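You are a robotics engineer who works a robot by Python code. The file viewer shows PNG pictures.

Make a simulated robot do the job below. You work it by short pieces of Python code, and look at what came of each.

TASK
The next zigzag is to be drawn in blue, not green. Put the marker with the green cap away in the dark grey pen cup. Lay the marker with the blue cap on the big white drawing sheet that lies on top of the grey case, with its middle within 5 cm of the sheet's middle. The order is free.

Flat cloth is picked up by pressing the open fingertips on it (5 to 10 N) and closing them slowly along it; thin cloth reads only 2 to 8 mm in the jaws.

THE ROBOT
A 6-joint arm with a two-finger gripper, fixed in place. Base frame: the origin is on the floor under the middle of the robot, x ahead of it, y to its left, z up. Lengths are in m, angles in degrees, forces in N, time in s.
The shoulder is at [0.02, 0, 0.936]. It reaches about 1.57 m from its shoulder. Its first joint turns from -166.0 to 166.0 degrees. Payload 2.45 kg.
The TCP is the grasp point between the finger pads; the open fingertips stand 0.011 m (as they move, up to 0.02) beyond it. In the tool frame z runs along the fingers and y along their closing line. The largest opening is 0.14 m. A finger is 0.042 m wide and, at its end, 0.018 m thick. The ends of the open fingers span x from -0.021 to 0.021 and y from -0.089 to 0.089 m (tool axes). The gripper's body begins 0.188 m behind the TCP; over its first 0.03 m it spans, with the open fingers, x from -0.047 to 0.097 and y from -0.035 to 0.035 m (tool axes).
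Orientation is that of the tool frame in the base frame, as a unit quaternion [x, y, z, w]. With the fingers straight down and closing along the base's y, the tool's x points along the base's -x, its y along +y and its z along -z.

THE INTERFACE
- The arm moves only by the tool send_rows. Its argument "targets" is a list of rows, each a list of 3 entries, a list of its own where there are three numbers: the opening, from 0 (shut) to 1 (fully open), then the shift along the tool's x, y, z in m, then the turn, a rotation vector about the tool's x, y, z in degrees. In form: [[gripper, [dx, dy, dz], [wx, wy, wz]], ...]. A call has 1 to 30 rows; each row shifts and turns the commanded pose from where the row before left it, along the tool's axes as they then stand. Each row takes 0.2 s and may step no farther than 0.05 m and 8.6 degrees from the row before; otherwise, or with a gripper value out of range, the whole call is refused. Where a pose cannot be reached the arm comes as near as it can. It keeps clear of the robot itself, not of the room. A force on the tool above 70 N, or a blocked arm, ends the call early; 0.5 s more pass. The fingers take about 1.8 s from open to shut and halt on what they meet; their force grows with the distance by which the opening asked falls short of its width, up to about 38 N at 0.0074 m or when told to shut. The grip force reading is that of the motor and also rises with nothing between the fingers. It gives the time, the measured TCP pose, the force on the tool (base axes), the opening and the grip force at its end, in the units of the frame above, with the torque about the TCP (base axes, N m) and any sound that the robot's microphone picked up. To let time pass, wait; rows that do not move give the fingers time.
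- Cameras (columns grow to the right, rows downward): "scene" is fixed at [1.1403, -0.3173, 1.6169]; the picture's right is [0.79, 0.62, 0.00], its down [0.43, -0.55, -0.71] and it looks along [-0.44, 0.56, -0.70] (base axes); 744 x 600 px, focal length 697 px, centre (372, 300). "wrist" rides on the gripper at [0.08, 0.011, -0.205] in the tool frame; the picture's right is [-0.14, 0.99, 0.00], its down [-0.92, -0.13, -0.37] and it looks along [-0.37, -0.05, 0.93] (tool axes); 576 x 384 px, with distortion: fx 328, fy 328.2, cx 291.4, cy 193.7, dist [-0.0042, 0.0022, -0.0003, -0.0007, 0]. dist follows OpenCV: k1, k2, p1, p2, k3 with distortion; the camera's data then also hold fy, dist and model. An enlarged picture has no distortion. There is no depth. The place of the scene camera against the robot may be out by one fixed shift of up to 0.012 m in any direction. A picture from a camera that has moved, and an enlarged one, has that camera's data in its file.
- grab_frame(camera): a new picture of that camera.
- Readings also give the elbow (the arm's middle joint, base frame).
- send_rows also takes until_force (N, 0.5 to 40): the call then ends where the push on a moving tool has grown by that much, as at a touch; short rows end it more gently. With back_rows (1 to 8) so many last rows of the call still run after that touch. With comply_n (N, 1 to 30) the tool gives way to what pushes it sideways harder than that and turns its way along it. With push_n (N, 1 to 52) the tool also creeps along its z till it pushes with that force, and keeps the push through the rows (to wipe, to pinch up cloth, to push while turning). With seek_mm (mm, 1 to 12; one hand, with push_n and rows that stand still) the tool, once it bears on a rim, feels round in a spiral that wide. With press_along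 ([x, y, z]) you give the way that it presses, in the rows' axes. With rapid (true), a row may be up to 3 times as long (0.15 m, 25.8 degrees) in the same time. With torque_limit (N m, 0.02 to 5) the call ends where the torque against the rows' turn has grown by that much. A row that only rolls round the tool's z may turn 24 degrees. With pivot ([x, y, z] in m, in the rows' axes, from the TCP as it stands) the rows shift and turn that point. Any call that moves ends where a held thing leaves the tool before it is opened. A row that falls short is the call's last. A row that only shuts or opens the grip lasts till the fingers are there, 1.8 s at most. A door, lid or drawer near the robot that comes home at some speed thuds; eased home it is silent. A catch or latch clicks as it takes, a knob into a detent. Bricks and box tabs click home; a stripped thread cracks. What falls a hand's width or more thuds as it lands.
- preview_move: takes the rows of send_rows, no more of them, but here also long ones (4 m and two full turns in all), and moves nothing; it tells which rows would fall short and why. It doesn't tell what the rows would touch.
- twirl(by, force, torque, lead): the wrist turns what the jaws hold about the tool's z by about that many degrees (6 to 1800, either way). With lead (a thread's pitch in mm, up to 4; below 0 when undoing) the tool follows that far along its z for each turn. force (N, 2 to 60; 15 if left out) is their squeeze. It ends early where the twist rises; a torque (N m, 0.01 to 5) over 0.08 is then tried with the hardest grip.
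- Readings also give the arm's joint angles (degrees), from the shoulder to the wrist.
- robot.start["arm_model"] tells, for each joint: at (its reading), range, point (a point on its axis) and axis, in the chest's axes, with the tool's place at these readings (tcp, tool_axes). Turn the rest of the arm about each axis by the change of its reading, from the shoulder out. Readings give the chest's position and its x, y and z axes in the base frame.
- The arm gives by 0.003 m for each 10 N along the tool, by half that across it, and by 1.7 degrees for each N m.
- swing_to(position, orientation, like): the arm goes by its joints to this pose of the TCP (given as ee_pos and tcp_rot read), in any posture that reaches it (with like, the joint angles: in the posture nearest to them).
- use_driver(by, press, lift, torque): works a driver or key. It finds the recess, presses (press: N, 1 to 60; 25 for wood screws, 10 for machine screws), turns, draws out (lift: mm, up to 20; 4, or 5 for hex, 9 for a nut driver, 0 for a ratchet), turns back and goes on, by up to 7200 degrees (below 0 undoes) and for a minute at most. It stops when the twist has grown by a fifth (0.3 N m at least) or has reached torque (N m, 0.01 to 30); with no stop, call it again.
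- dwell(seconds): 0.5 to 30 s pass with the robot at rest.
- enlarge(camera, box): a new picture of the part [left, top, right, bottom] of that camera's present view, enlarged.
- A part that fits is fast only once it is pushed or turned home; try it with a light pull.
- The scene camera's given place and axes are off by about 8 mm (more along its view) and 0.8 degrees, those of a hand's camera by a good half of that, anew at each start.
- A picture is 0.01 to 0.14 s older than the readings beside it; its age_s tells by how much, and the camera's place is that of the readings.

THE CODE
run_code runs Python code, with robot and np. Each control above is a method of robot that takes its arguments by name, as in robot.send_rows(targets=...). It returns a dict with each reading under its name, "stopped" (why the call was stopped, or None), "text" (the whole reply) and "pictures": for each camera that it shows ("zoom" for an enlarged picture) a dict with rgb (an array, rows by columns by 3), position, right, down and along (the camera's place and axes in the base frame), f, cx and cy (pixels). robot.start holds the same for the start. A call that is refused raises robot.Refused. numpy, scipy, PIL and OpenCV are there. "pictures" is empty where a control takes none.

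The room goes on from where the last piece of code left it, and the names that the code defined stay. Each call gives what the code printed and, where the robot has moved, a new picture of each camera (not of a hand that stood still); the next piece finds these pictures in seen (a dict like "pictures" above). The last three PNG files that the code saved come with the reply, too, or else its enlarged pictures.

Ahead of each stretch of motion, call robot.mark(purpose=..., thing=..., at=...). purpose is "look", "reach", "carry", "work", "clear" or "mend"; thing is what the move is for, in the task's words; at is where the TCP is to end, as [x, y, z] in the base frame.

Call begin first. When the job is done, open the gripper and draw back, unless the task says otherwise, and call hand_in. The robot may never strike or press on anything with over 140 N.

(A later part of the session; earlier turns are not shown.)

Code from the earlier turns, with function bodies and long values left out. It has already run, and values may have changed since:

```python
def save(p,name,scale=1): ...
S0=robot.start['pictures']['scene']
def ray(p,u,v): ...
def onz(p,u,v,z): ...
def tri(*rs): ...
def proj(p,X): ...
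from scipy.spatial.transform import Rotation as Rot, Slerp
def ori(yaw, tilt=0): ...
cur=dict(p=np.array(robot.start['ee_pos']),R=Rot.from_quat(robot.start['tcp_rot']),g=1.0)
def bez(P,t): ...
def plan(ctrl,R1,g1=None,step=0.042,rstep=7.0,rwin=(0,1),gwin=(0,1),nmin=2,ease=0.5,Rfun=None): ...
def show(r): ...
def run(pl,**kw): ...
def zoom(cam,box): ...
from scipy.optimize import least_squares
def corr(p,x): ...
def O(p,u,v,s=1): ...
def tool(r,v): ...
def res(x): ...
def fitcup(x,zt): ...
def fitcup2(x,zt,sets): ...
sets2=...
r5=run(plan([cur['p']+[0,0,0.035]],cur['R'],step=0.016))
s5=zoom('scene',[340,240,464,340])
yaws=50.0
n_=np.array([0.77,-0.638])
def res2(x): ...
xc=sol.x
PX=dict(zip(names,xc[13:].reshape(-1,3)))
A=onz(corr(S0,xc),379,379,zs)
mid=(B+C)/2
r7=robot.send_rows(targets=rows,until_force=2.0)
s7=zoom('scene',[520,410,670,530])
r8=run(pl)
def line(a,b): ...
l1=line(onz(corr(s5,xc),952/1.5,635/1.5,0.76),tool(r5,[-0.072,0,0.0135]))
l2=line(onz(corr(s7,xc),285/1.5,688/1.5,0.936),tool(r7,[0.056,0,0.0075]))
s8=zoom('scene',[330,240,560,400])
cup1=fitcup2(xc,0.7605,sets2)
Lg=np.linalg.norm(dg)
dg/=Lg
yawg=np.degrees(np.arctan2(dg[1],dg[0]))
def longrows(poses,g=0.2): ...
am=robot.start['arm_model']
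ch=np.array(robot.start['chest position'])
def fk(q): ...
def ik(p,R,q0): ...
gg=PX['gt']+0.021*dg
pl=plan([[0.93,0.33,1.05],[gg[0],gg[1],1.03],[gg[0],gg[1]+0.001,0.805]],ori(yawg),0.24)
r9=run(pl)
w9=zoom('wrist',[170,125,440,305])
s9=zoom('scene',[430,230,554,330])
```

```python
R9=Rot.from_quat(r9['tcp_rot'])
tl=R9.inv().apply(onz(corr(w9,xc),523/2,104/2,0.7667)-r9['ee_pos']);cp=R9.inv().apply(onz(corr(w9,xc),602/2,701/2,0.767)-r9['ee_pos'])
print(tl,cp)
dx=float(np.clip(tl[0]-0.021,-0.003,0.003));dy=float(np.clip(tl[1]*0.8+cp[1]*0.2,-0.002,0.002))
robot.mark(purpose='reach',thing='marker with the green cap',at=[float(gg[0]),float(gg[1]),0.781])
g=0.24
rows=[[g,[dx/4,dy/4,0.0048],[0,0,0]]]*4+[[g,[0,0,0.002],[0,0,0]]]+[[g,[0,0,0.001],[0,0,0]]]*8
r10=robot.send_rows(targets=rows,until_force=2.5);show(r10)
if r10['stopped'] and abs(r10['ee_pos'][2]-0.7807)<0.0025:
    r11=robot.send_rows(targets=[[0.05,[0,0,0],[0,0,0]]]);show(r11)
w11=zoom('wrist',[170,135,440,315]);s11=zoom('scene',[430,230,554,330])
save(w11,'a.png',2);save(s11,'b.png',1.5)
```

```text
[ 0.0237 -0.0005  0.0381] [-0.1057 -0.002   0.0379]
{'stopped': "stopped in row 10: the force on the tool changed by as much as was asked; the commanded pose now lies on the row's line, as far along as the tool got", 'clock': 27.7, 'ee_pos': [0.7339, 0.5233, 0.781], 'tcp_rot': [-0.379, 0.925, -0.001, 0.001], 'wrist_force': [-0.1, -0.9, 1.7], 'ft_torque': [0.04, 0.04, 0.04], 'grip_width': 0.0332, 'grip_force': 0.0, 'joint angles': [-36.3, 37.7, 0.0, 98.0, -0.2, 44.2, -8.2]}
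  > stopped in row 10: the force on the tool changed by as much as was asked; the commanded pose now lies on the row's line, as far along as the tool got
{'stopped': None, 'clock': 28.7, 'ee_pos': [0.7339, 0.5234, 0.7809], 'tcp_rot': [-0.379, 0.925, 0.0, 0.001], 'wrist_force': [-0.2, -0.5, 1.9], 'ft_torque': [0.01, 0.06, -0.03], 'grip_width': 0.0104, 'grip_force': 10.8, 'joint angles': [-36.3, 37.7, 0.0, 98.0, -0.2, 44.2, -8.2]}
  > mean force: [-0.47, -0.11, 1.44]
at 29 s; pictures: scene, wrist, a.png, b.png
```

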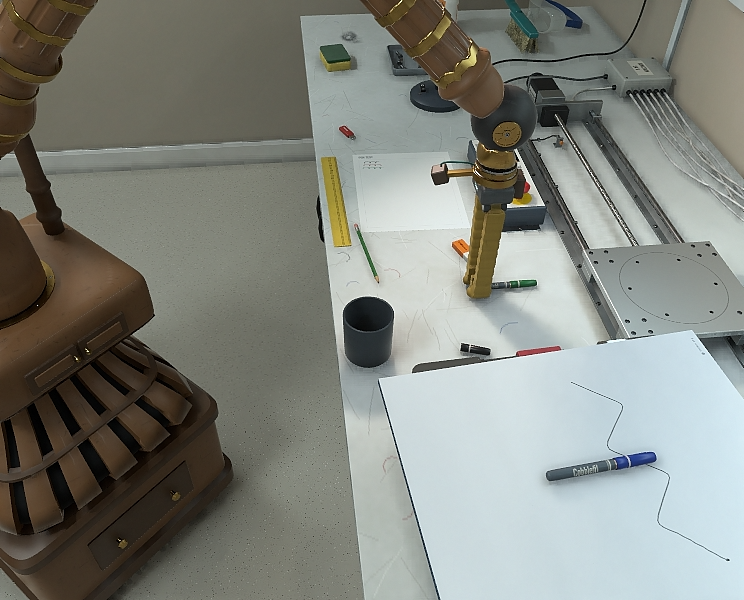

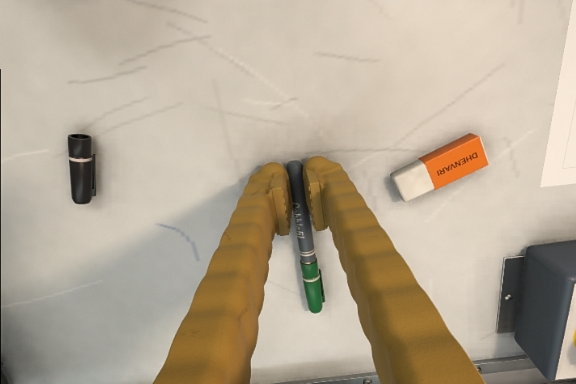

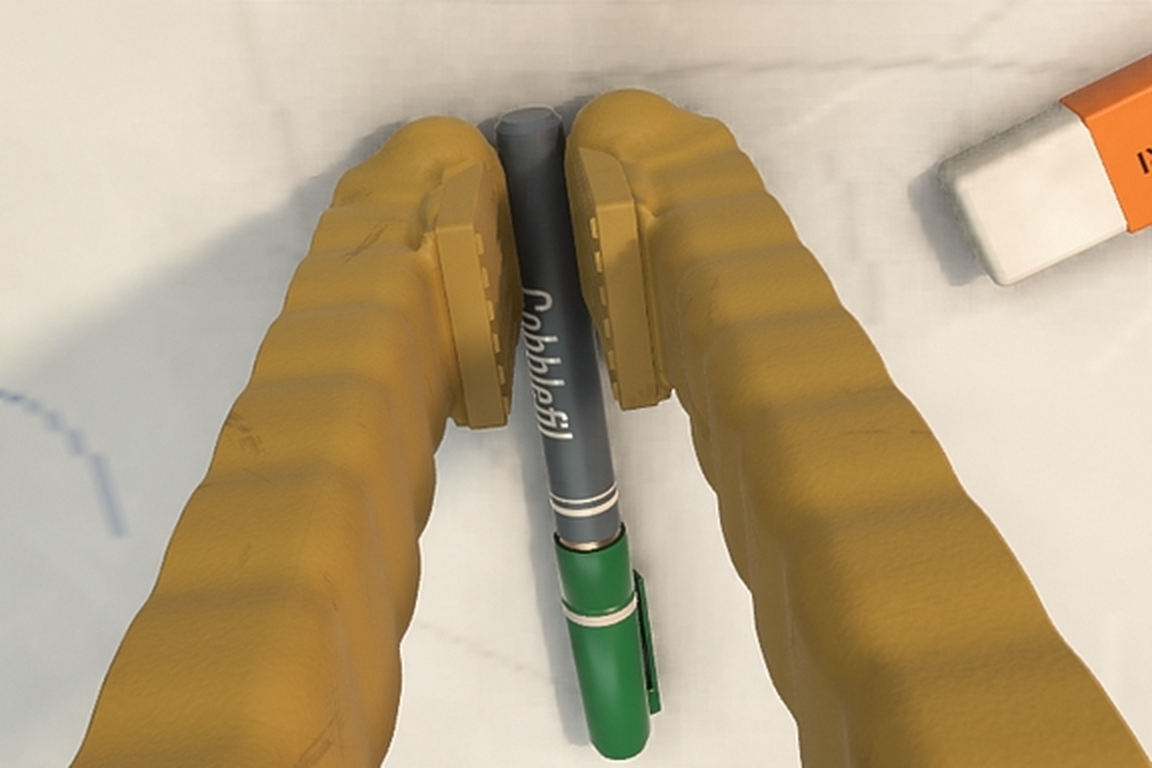

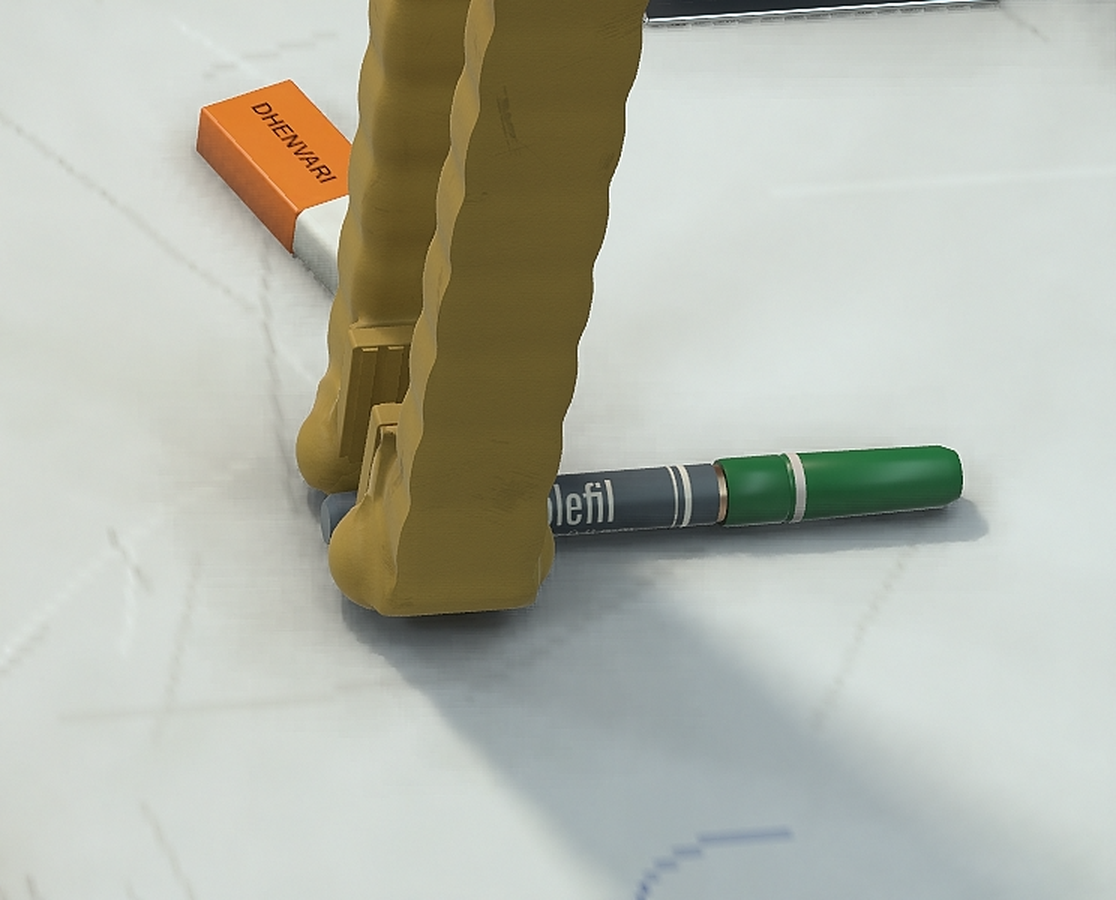

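```python
cur.update(p=np.array(r11['ee_pos']),R=ori(yawg),g=0.05)
robot.mark(purpose='carry',thing='marker with the green cap',at=[0.673,0.282,0.872])
r12=run(plan([cur['p']+[0,0,0.035]],cur['R'],step=0.016))
w12=zoom('wrist',[170,135,440,315]);s12=zoom('scene',[430,230,554,330])
save(w12,'a.png',2);save(s12,'b.png',1.5)
```

```text
{'stopped': None, 'clock': 29.7, 'ee_pos': [0.7345, 0.5232, 0.8151], 'tcp_rot': [-0.379, 0.925, -0.001, 0.001], 'wrist_force': [0.3, 0.5, 0.1], 'ft_torque': [-0.01, 0.0, -0.01], 'grip_width': 0.0104, 'grip_force': 10.3, 'joint angles': [-36.3, 35.9, 0.0, 97.2, -0.2, 46.8, -8.2]}
err [ 0.0006 -0.0002 -0.0008] [-0.0628 -0.1495  0.1107]
at 30 s; pictures: scene, wrist, a.png, b.png
```

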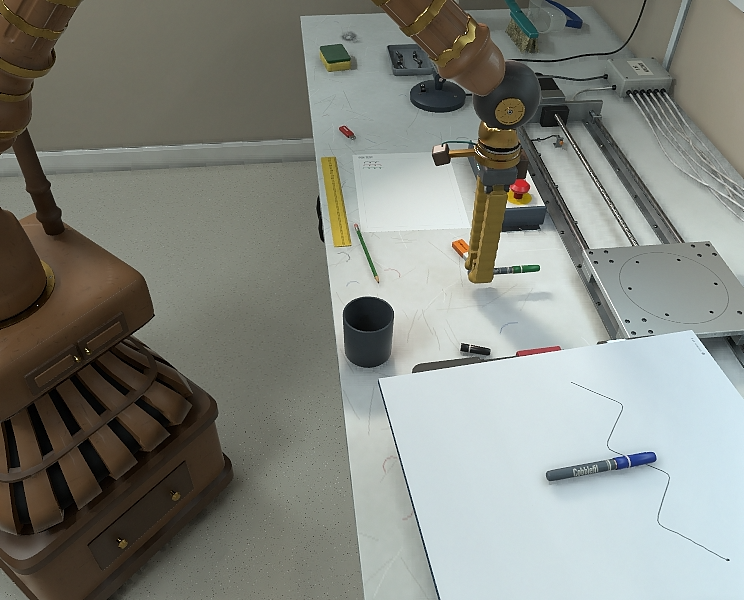

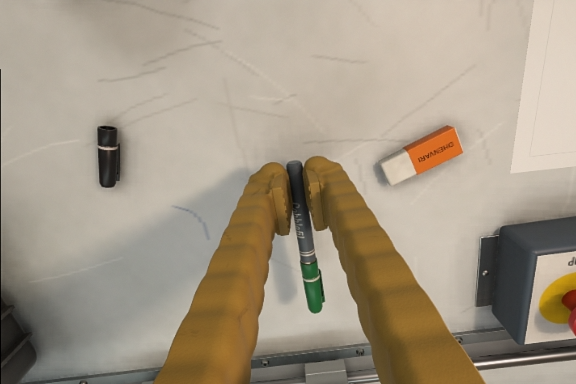

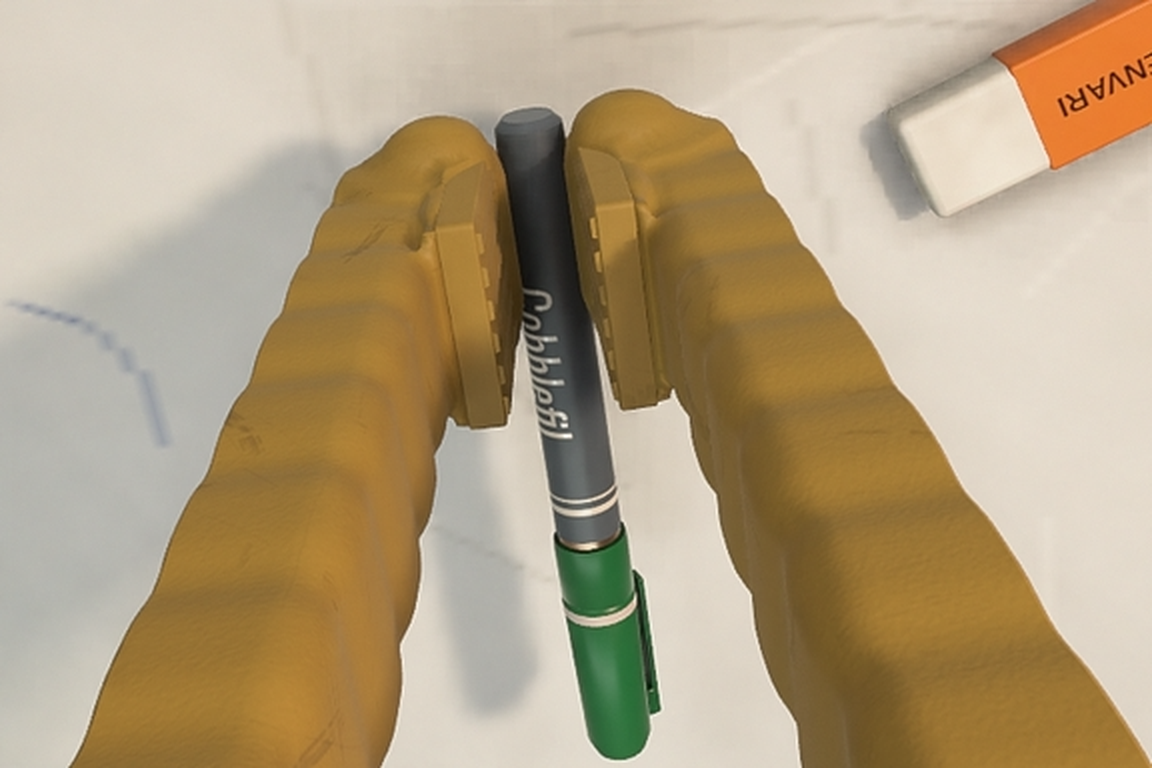

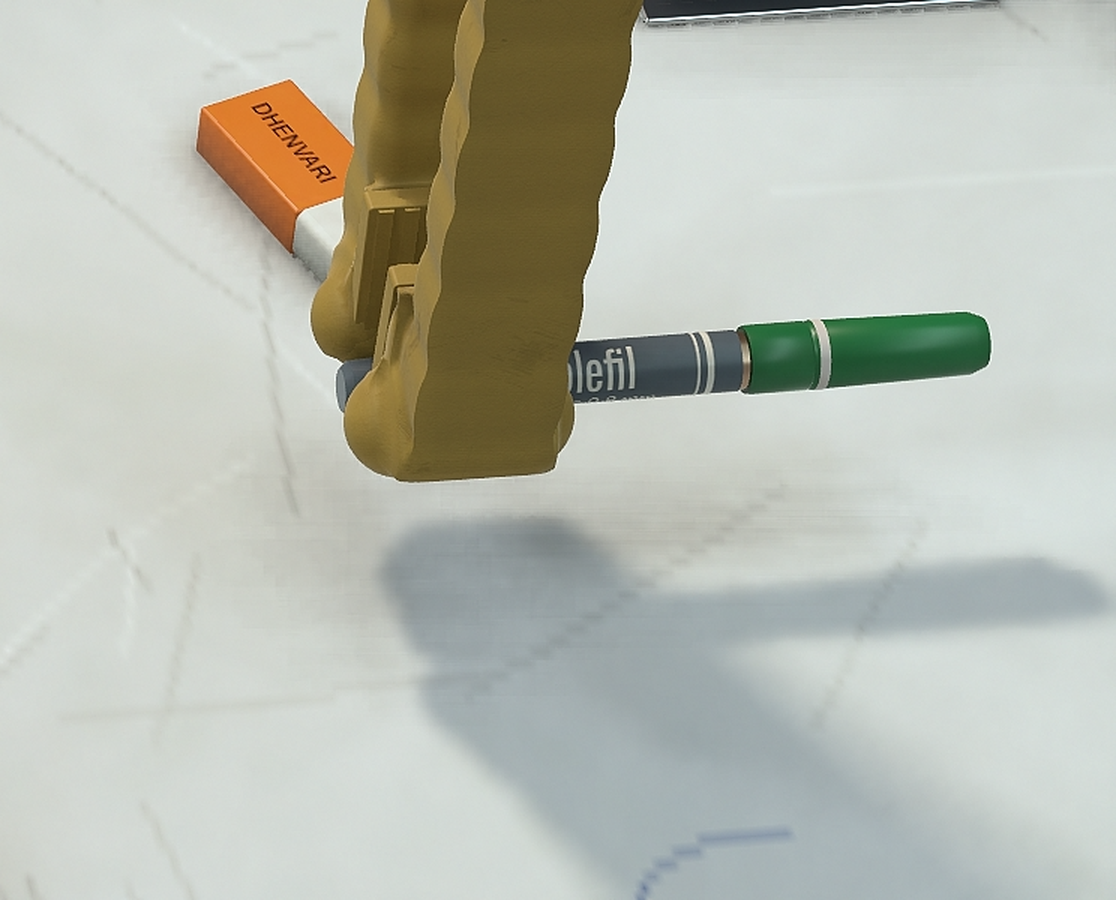

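```python
tipT=np.array([-0.108,0,0.014]);Rc=ori(80,-70);hh=np.array([np.cos(np.radians(80)),np.sin(np.radians(80)),0])
cc=np.array([cup1[0],cup1[1],0])
pre=cc+0.006*hh+[0,0,0.866]-Rc.apply(tipT)
fin=cc+0.017*hh+[0,0,0.768]-Rc.apply(tipT)
print(pre,fin)
pl=plan([[0.728,0.50,0.93],[0.69,0.36,1.0],pre],Rc,step=0.035,rstep=6.5)
ok=True
for p,R in pl['poses']:
    t=p+R.apply(tipT);d=np.linalg.norm((t-cc)[:2]);print(p,t,round(d,3))
    if (d<0.07 and t[2]<0.862) or t[2]<0.79: ok=False
pv=robot.preview_move(targets=pl['rows'])['text'];print(pv,ok)
assert ok and 'every row' in pv
robot.mark(purpose='carry',thing='marker with the green cap',at=fin.tolist())
r13=run(pl)
w13=zoom('wrist',[140,160,476,384]);s13=zoom('scene',[280,225,460,375])
save(w13,'a.png',2);save(s13,'b.png',1.5)
print(proj(corr(s13,xc),tool(r13,tipT))*1.5,proj(corr(s13,xc),[cup1[0],cup1[1],cup1[3]])*1.5)
print(proj(corr(w13,xc),tool(r13,tipT))*2,proj(corr(w13,xc),[cup1[0],cup1[1],cup1[3]])*2)
```

```text
[0.6711 0.2705 0.9723] [0.673  0.2814 0.8743]
[0.7331 0.5202 0.8288] [0.8082 0.5968 0.8097] 0.337
[0.7316 0.5146 0.8449] [0.8039 0.592  0.8194] 0.33
[0.7294 0.506  0.8633] [0.7981 0.5837 0.8301] 0.321
[0.7262 0.4939 0.8827] [0.7905 0.5712 0.841 ] 0.306
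[0.7221 0.4783 0.9021] [0.7812 0.5543 0.8513] 0.287
[0.7172 0.4595 0.9204] [0.7706 0.5331 0.8605] 0.263
[0.7116 0.4382 0.9369] [0.7587 0.5082 0.8681] 0.236
[0.7056 0.4149 0.9511] [0.7462 0.4802 0.874 ] 0.205
[0.6995 0.3906 0.9624] [0.7334 0.4502 0.8779] 0.173
[0.6933 0.366  0.9708] [0.7208 0.4193 0.8799] 0.139
[0.6875 0.342  0.976 ] [0.7088 0.3886 0.8799] 0.106
[0.6821 0.3196 0.9782] [0.698  0.3595 0.8781] 0.075
[0.6775 0.2997 0.9778] [0.6886 0.3332 0.8748] 0.047
[0.6738 0.2832 0.9755] [0.6809 0.3111 0.8704] 0.024
[0.6711 0.2705 0.9723] [0.6753 0.294  0.866 ] 0.006
every row is in reach True
{'stopped': None, 'clock': 33.1, 'ee_pos': [0.6716, 0.2699, 0.972], 'tcp_rot': [-0.527, 0.627, -0.369, -0.438], 'wrist_force': [-0.3, 0.3, -1.2], 'ft_torque': [-0.02, -0.02, 0.0], 'grip_width': 0.0101, 'grip_force': 10.0, 'joint angles': [-38.8, 39.8, 0.0, 96.1, -39.7, 104.3, -28.2]}
err [ 0.0005 -0.0006 -0.0003] [ 0.0629 -0.0735  0.1379]
[567.5648 465.5641] [548.8016 534.8167]
[590.8398 505.037 ] [598.3291 527.4424]
at 33 s; pictures: scene, wrist, a.png, b.png
```

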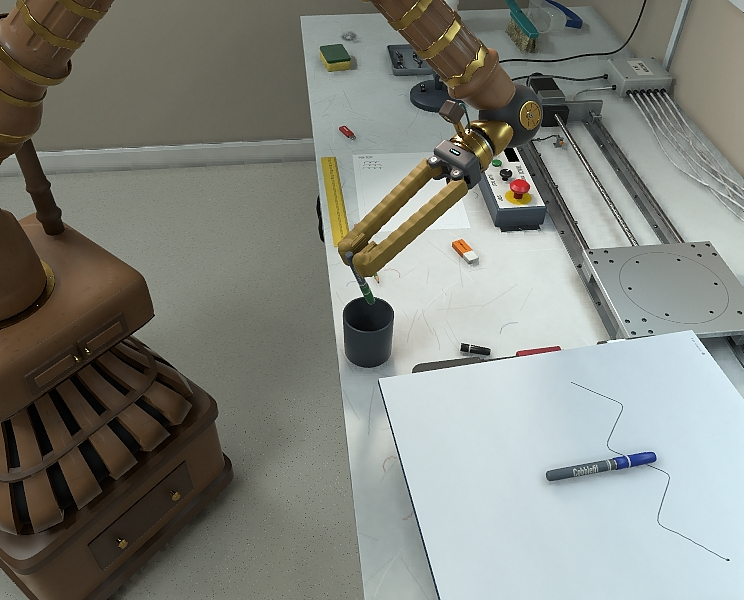

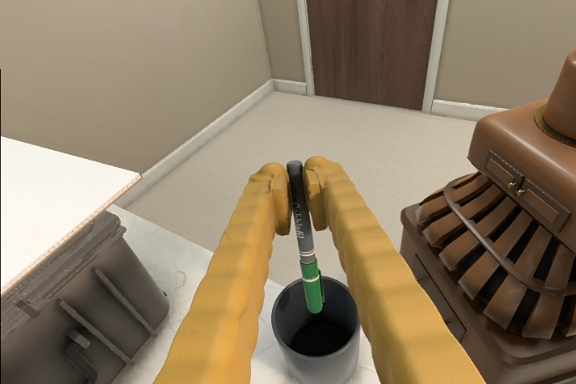

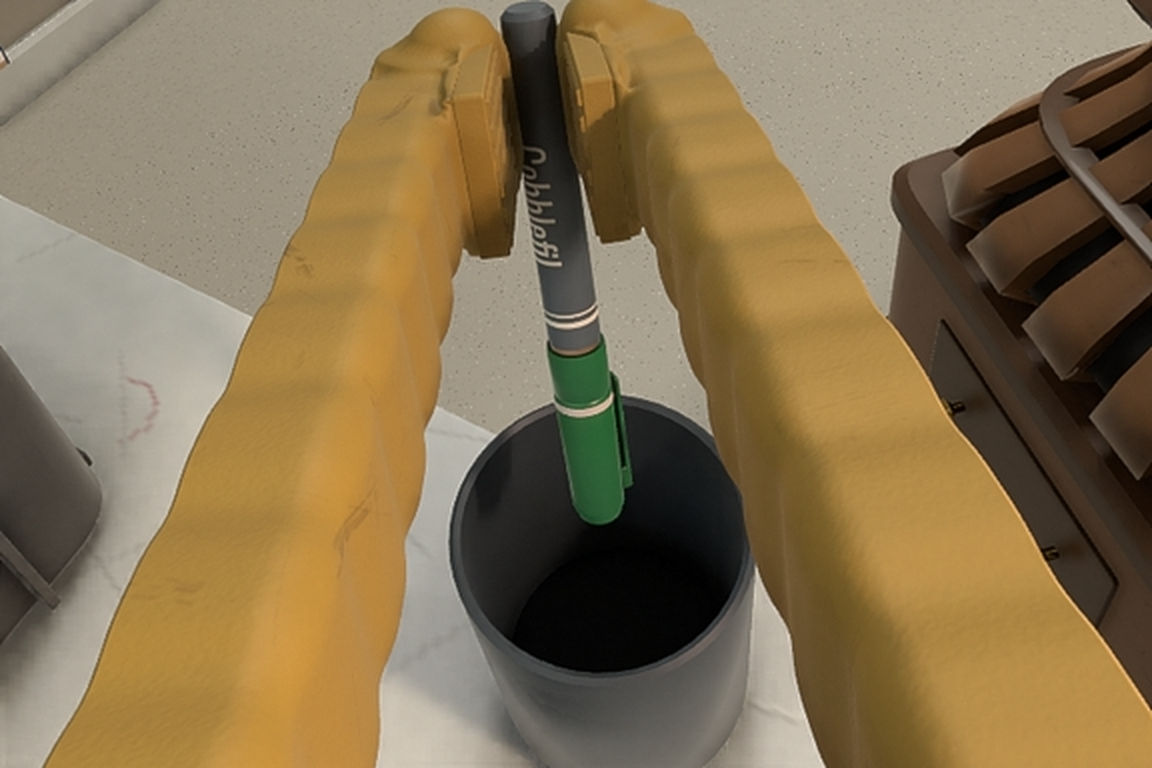

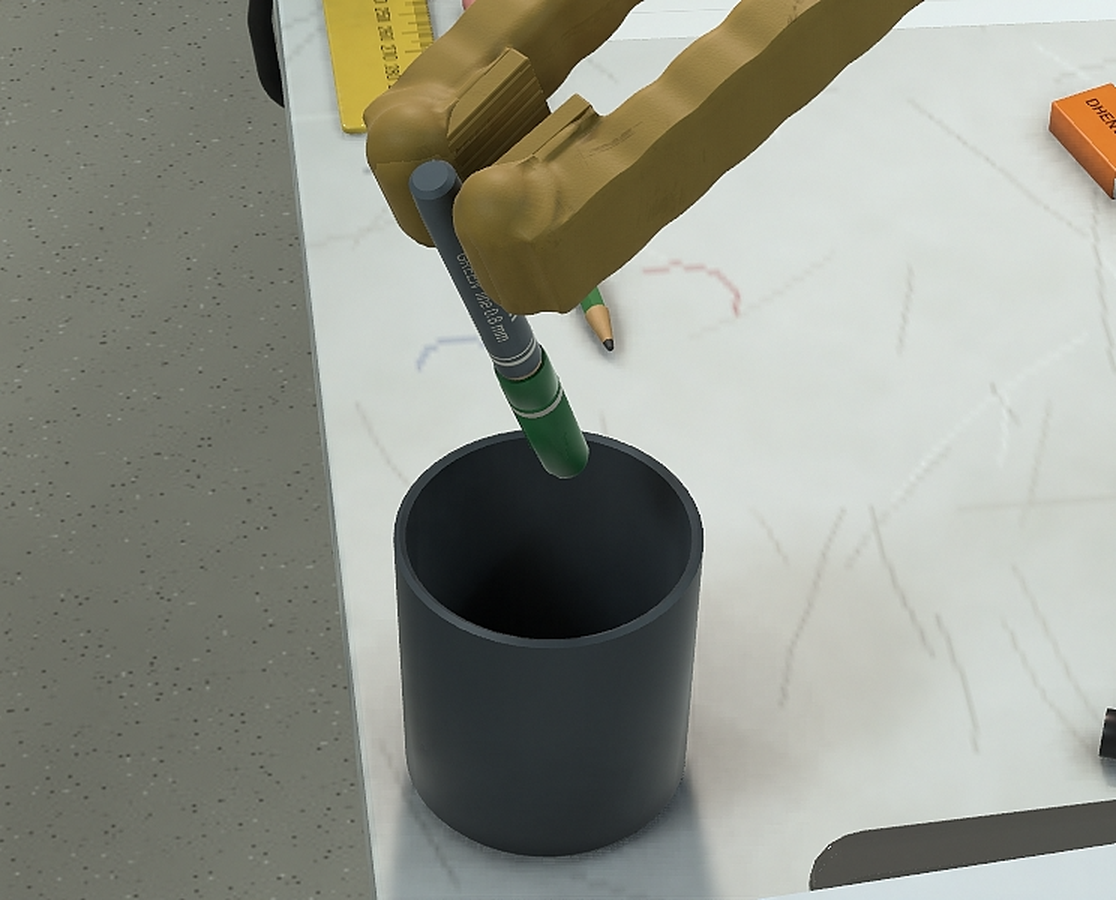

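```python
sets3=sets2+[(w13,[(449,540),(470,467),(520,418),(660,405),(710,437),(610,680),(520,655),(470,600),(700,648),(745,585)],2,1)]
cup2=fitcup2(xc,0.7605,sets3)
assert np.linalg.norm(cup2[:2]-cup1[:2])<0.004 and cup2[3]<0.848
robot.mark(purpose='carry',thing='marker with the green cap',at=fin.tolist())
r=run(plan([fin+[0,0,0.05],fin+[0,0,0.012]],Rc,step=0.02))
dn=Rc.inv().apply([0,0,-1.0]);g=0.05
rows=[[g,(dn*s).tolist(),[0,0,0]] for s in [0.003,0.002,0.002,0.0015,0.0015]+[0.001]*6]
r14=robot.send_rows(targets=rows,until_force=1.5);show(r14)
print(tool(r14,tipT))
w14=zoom('wrist',[140,130,476,354]);s14=zoom('scene',[300,255,450,375])
save(w14,'a.png',2);save(s14,'b.png',1.5)
```

```text
cup [0.6739 0.2878 0.0394 0.8446 0.0376] [-0.3 -0.1  1.2 -0.3 -0.2  0.1  0.7  1.3  0.9  0.3  0.5  0.  -0.2  0.8
  1.2 -0.5 -0.  -0.1  0.1  0.2  0.7 -0.3 -0.9  0.4 -0.   0.1 -0.  -0.1
 -0.3 -1.  -1.6 -1.8 -0.3 -0.3]
{'stopped': None, 'clock': 34.7, 'ee_pos': [0.6748, 0.2814, 0.8856], 'tcp_rot': [-0.526, 0.627, -0.369, -0.44], 'wrist_force': [0.0, 0.5, 0.0], 'ft_torque': [0.0, 0.01, 0.03], 'grip_width': 0.0101, 'grip_force': 10.0, 'joint angles': [-39.3, 45.3, 0.0, 96.1, -38.5, 100.3, -24.4]}
err [ 0.0018  0.     -0.0007] [-0.1082  0.0281 -0.0186]
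{'stopped': "stopped in row 10: the force on the tool changed by as much as was asked; the commanded pose now lies on the row's line, as far along as the tool got", 'clock': 37.2, 'ee_pos': [0.6741, 0.2806, 0.8726], 'tcp_rot': [-0.527, 0.628, -0.368, -0.438], 'wrist_force': [-0.7, 0.0, 1.3], 'ft_torque': [0.01, -0.01, 0.01], 'grip_width': 0.0101, 'grip_force': 10.2, 'joint angles': [-39.3, 46.0, 0.0, 96.2, -38.4, 99.5, -23.9]}
  > stopped in row 10: the force on the tool changed by as much as was asked; the commanded pose now lies on the row's line, as far along as the tool got
[0.6783 0.3044 0.7664]
at 37 s; pictures: scene, wrist, a.png, b.png
```

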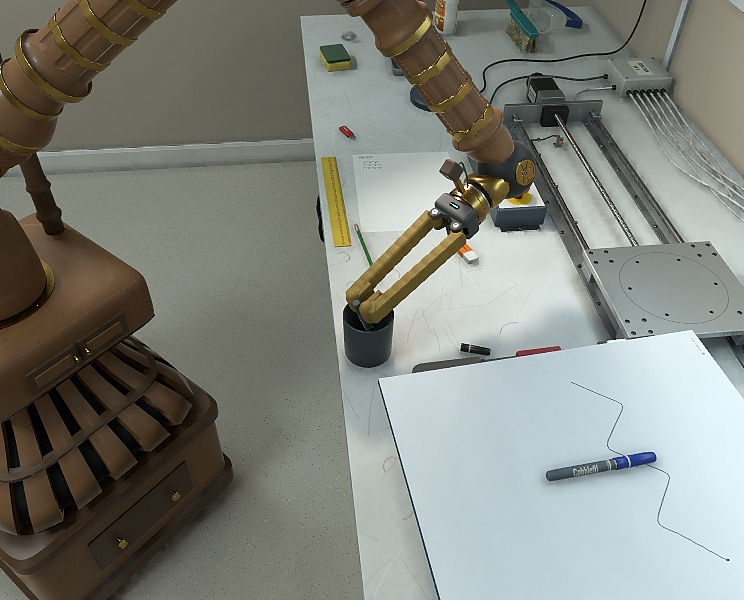

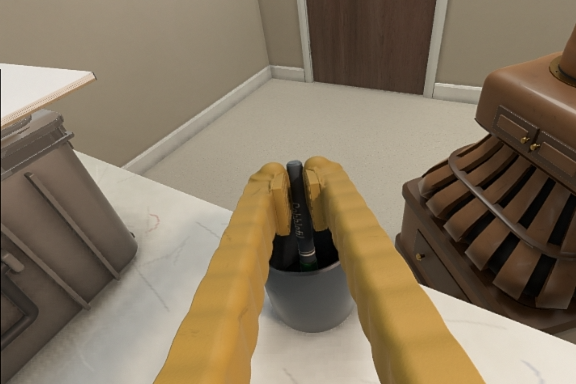

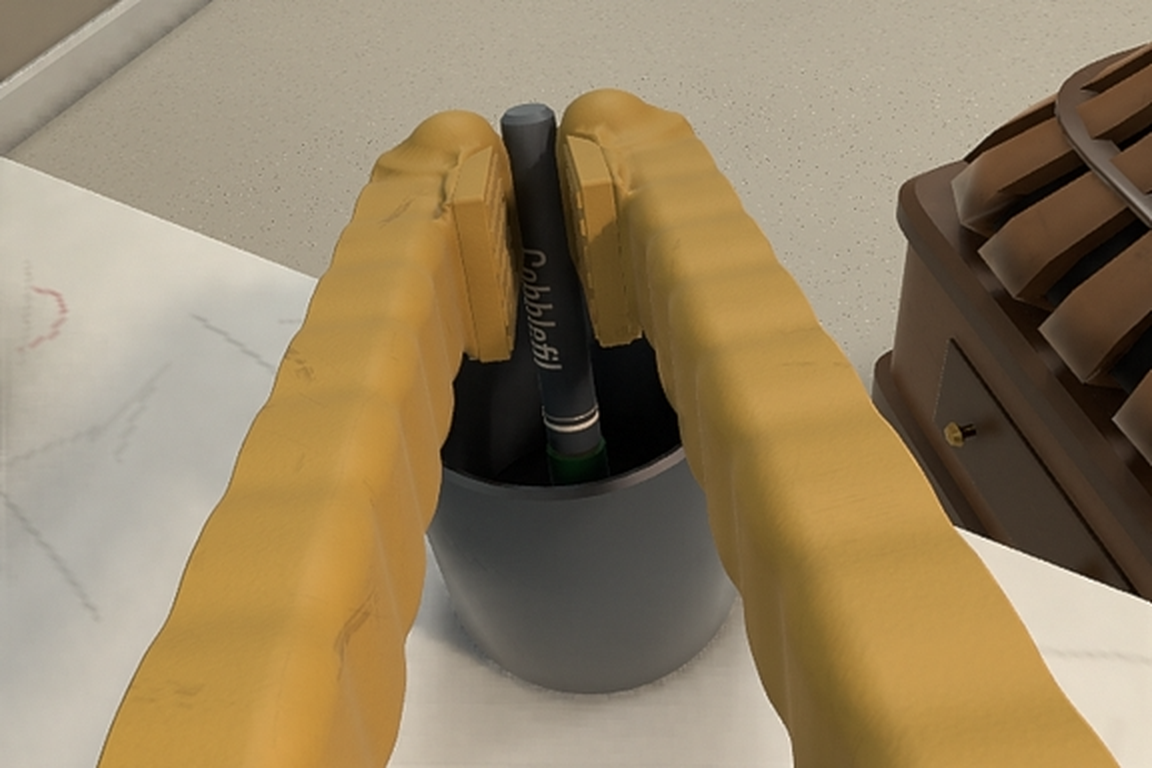

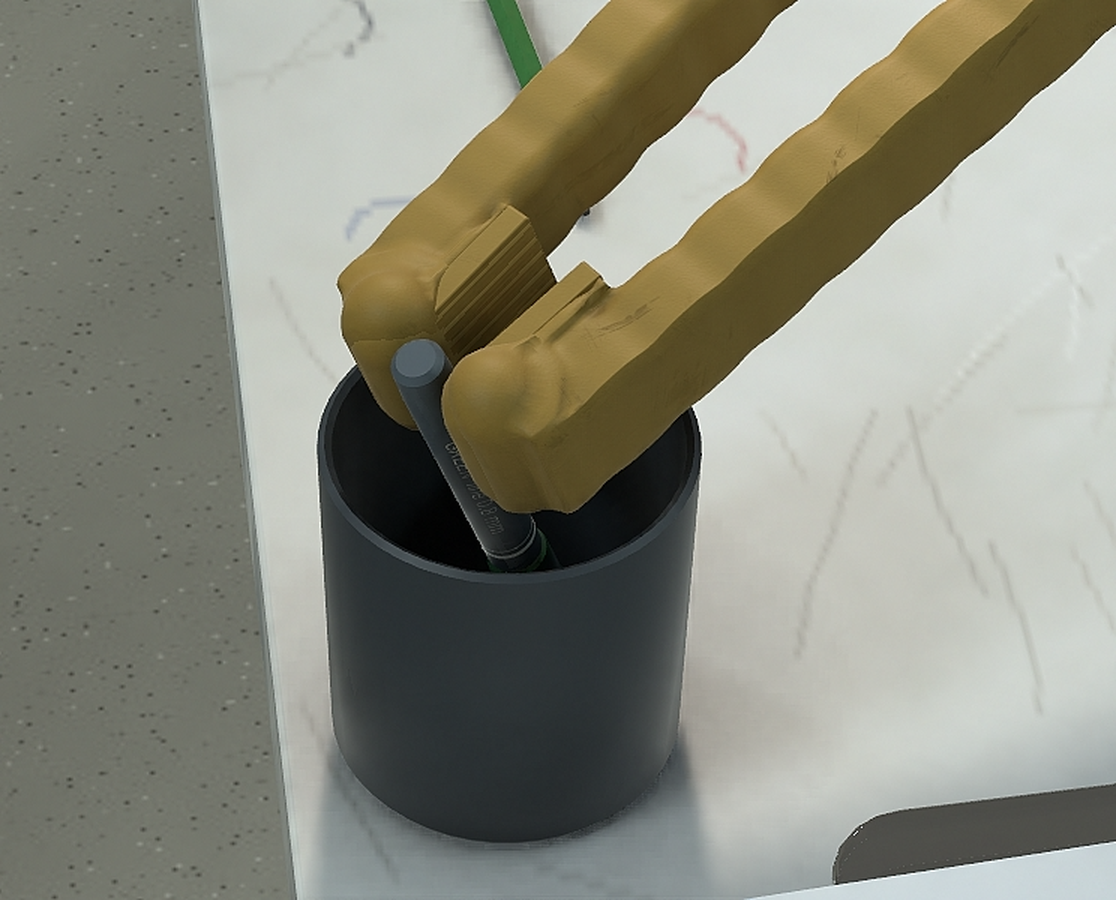

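```python
cur.update(p=np.array(r14['ee_pos']),R=Rc,g=0.17)
p0=cur['p'].copy();end=p0+0.09*hh+[0.01,0,0.135]
pl=plan([p0+0.035*hh+[0,0,0.03],end],ori(72,-50),1.0,step=0.028,gwin=(0.15,0.9),rwin=(0.1,1))
pl['rows']=[[0.17,[0,0,0],[0,0,0]]]+pl['rows']
pv=robot.preview_move(targets=pl['rows'])['text'];print(pv,len(pl['rows']))
assert 'every row' in pv
robot.mark(purpose='clear',thing='marker with the green cap',at=end.tolist())
r15=run(pl)
s15=zoom('scene',[300,265,450,385]);s16=zoom('scene',[520,410,680,539])
save(s15,'a.png',1.5);save(s16,'b.png',1.5)
```

```text
every row is in reach 9
{'stopped': None, 'clock': 39.9, 'ee_pos': [0.6998, 0.3707, 1.0077], 'tcp_rot': [-0.533, 0.733, -0.249, -0.342], 'wrist_force': [-0.9, -0.3, -0.3], 'ft_torque': [0.0, -0.01, 0.01], 'grip_width': 0.1396, 'grip_force': 0.0, 'joint angles': [-38.6, 38.2, 0.0, 82.9, -25.6, 102.5, -28.8]}
err [0.0001 0.0015 0.0001] [-0.0505 -0.0114  0.0578]
at 40 s; pictures: scene, wrist, a.png, b.png
```

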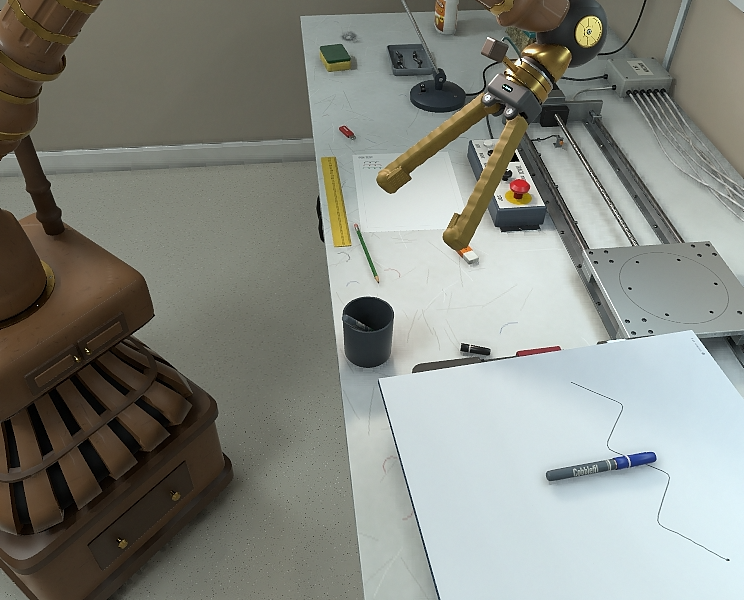

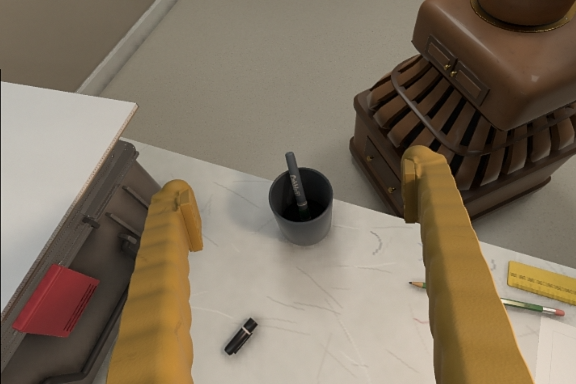

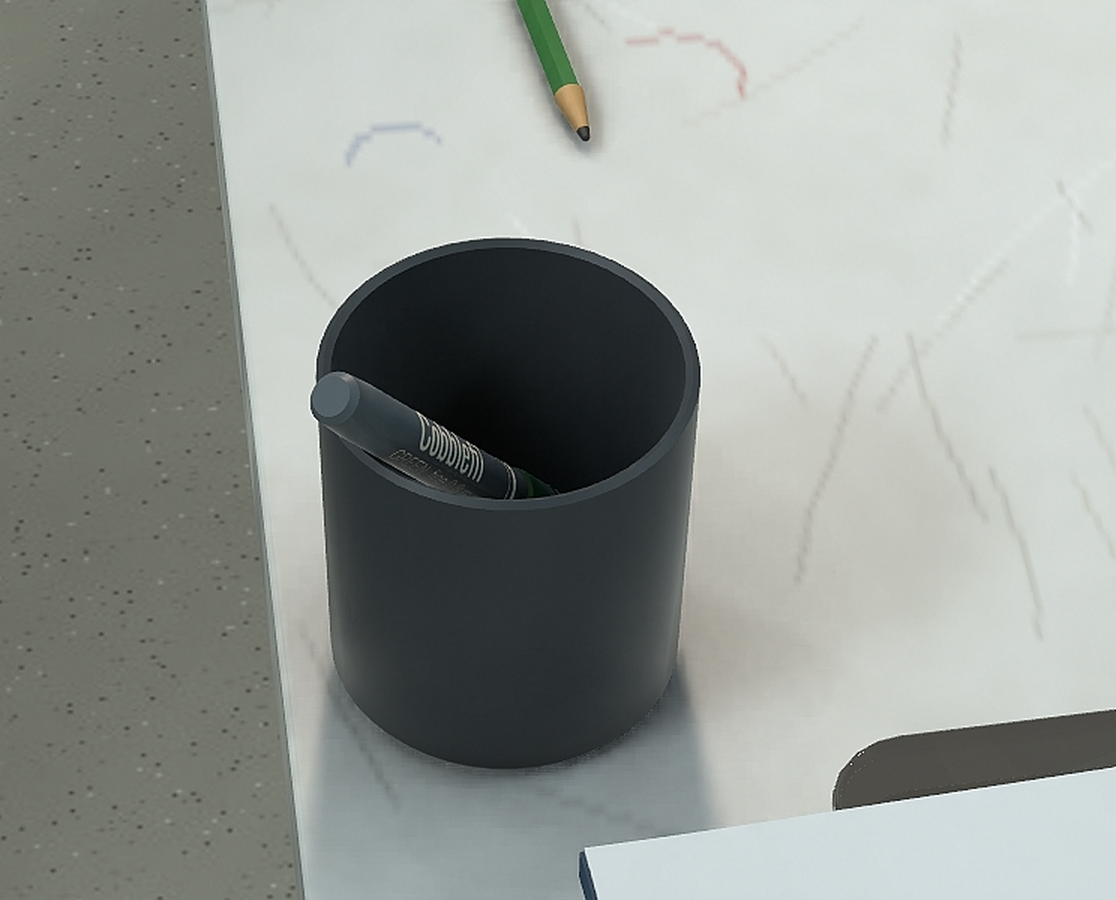

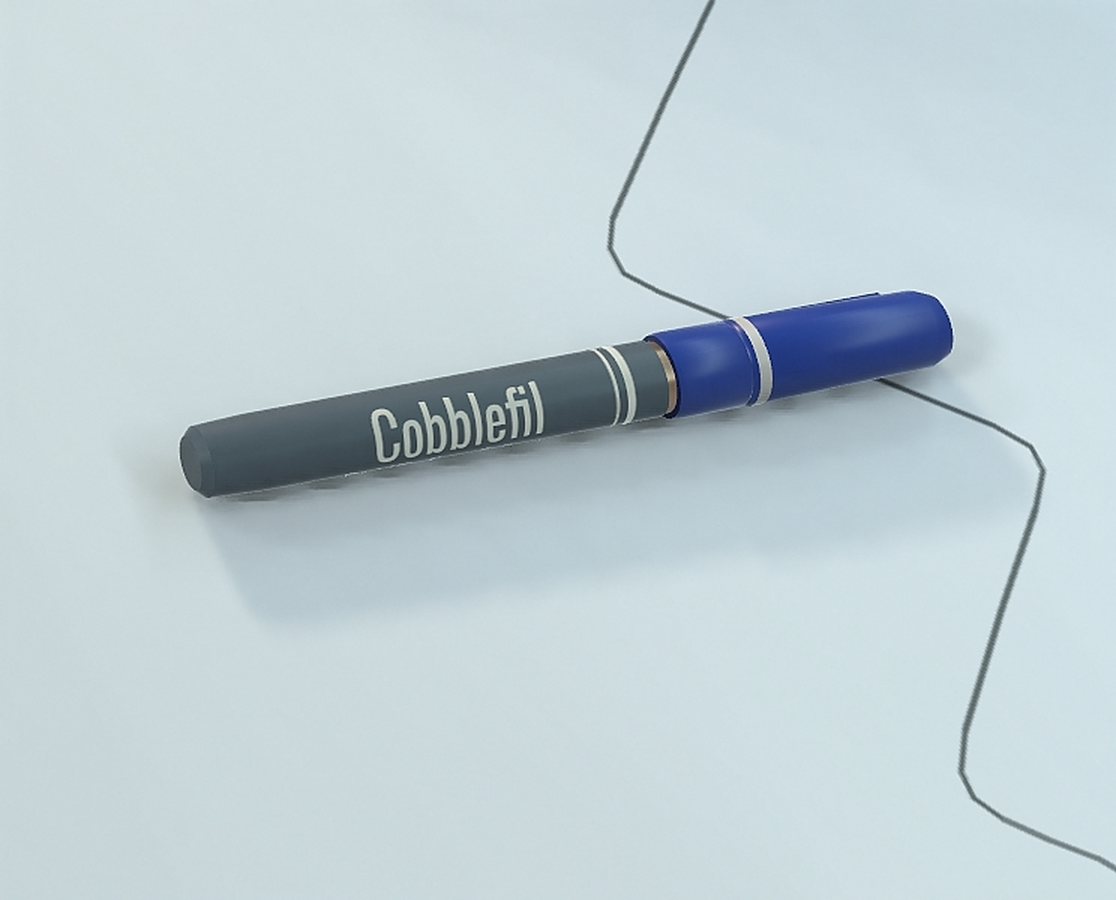

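```python
m=(onz(corr(s16,xc),191/1.5,463/1.5,0.942)+onz(corr(s16,xc),945/1.5,325/1.5,0.942))/2
print(m,mid,np.linalg.norm((m-mid)[:2]))
SF=robot.grab_frame(camera='scene')['pictures']['scene']
d=np.abs(SF['rgb'].astype(int)-S0['rgb'].astype(int)).max(2)
save(np.clip(d*3,0,255).astype(np.uint8),'a.png',1.3)
save(zoom('wrist',[220,140,385,250]),'b.png',1.5)
```

```text
[1.0839 0.188  0.942 ] [1.0838 0.1894 0.9332] 0.0013552933843751004
at 40 s; pictures: a.png, b.png
```

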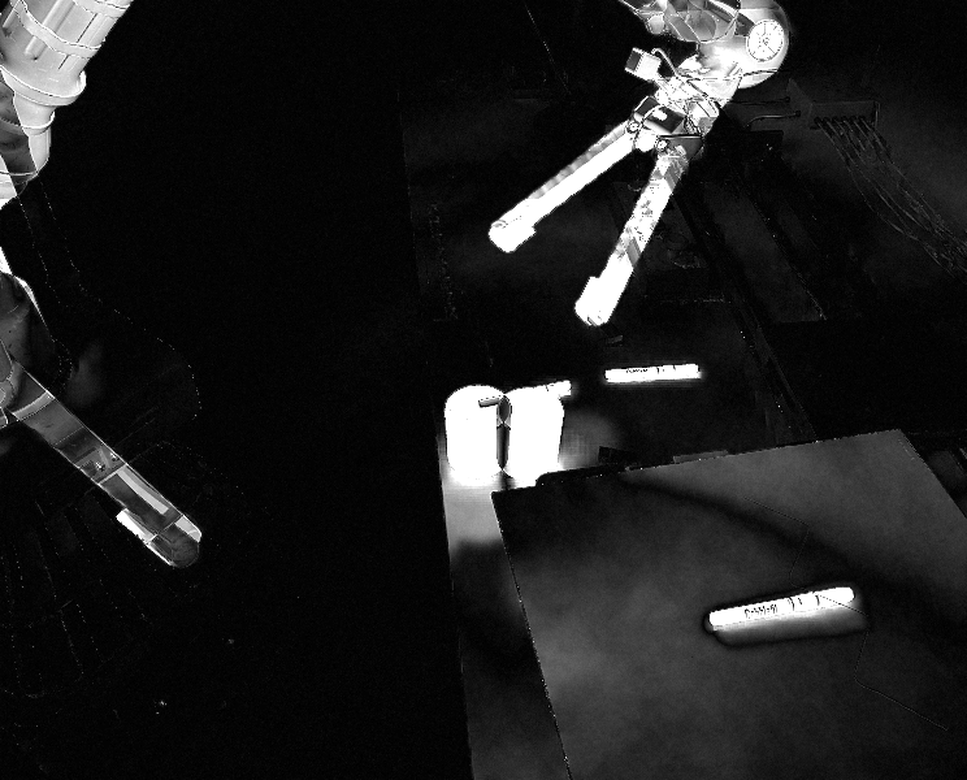

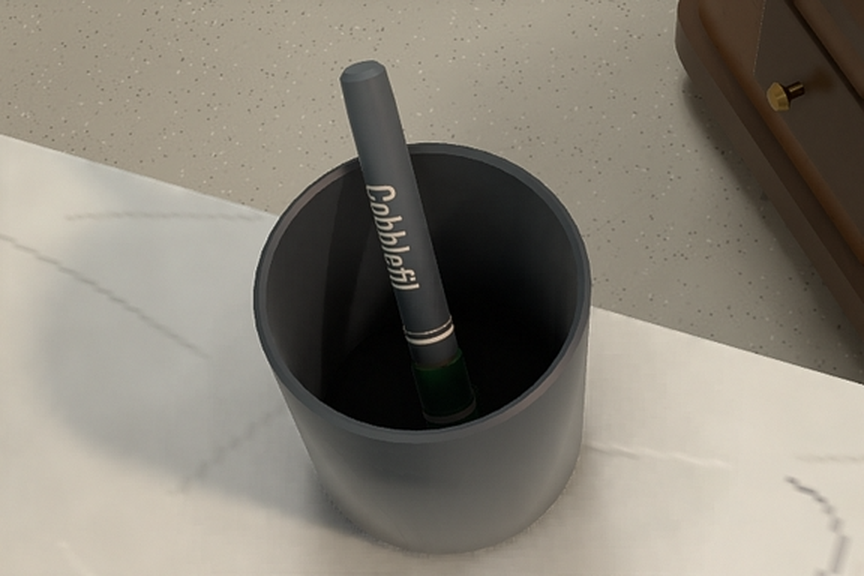

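Request:
hand_in()

```text
Handed in.
```

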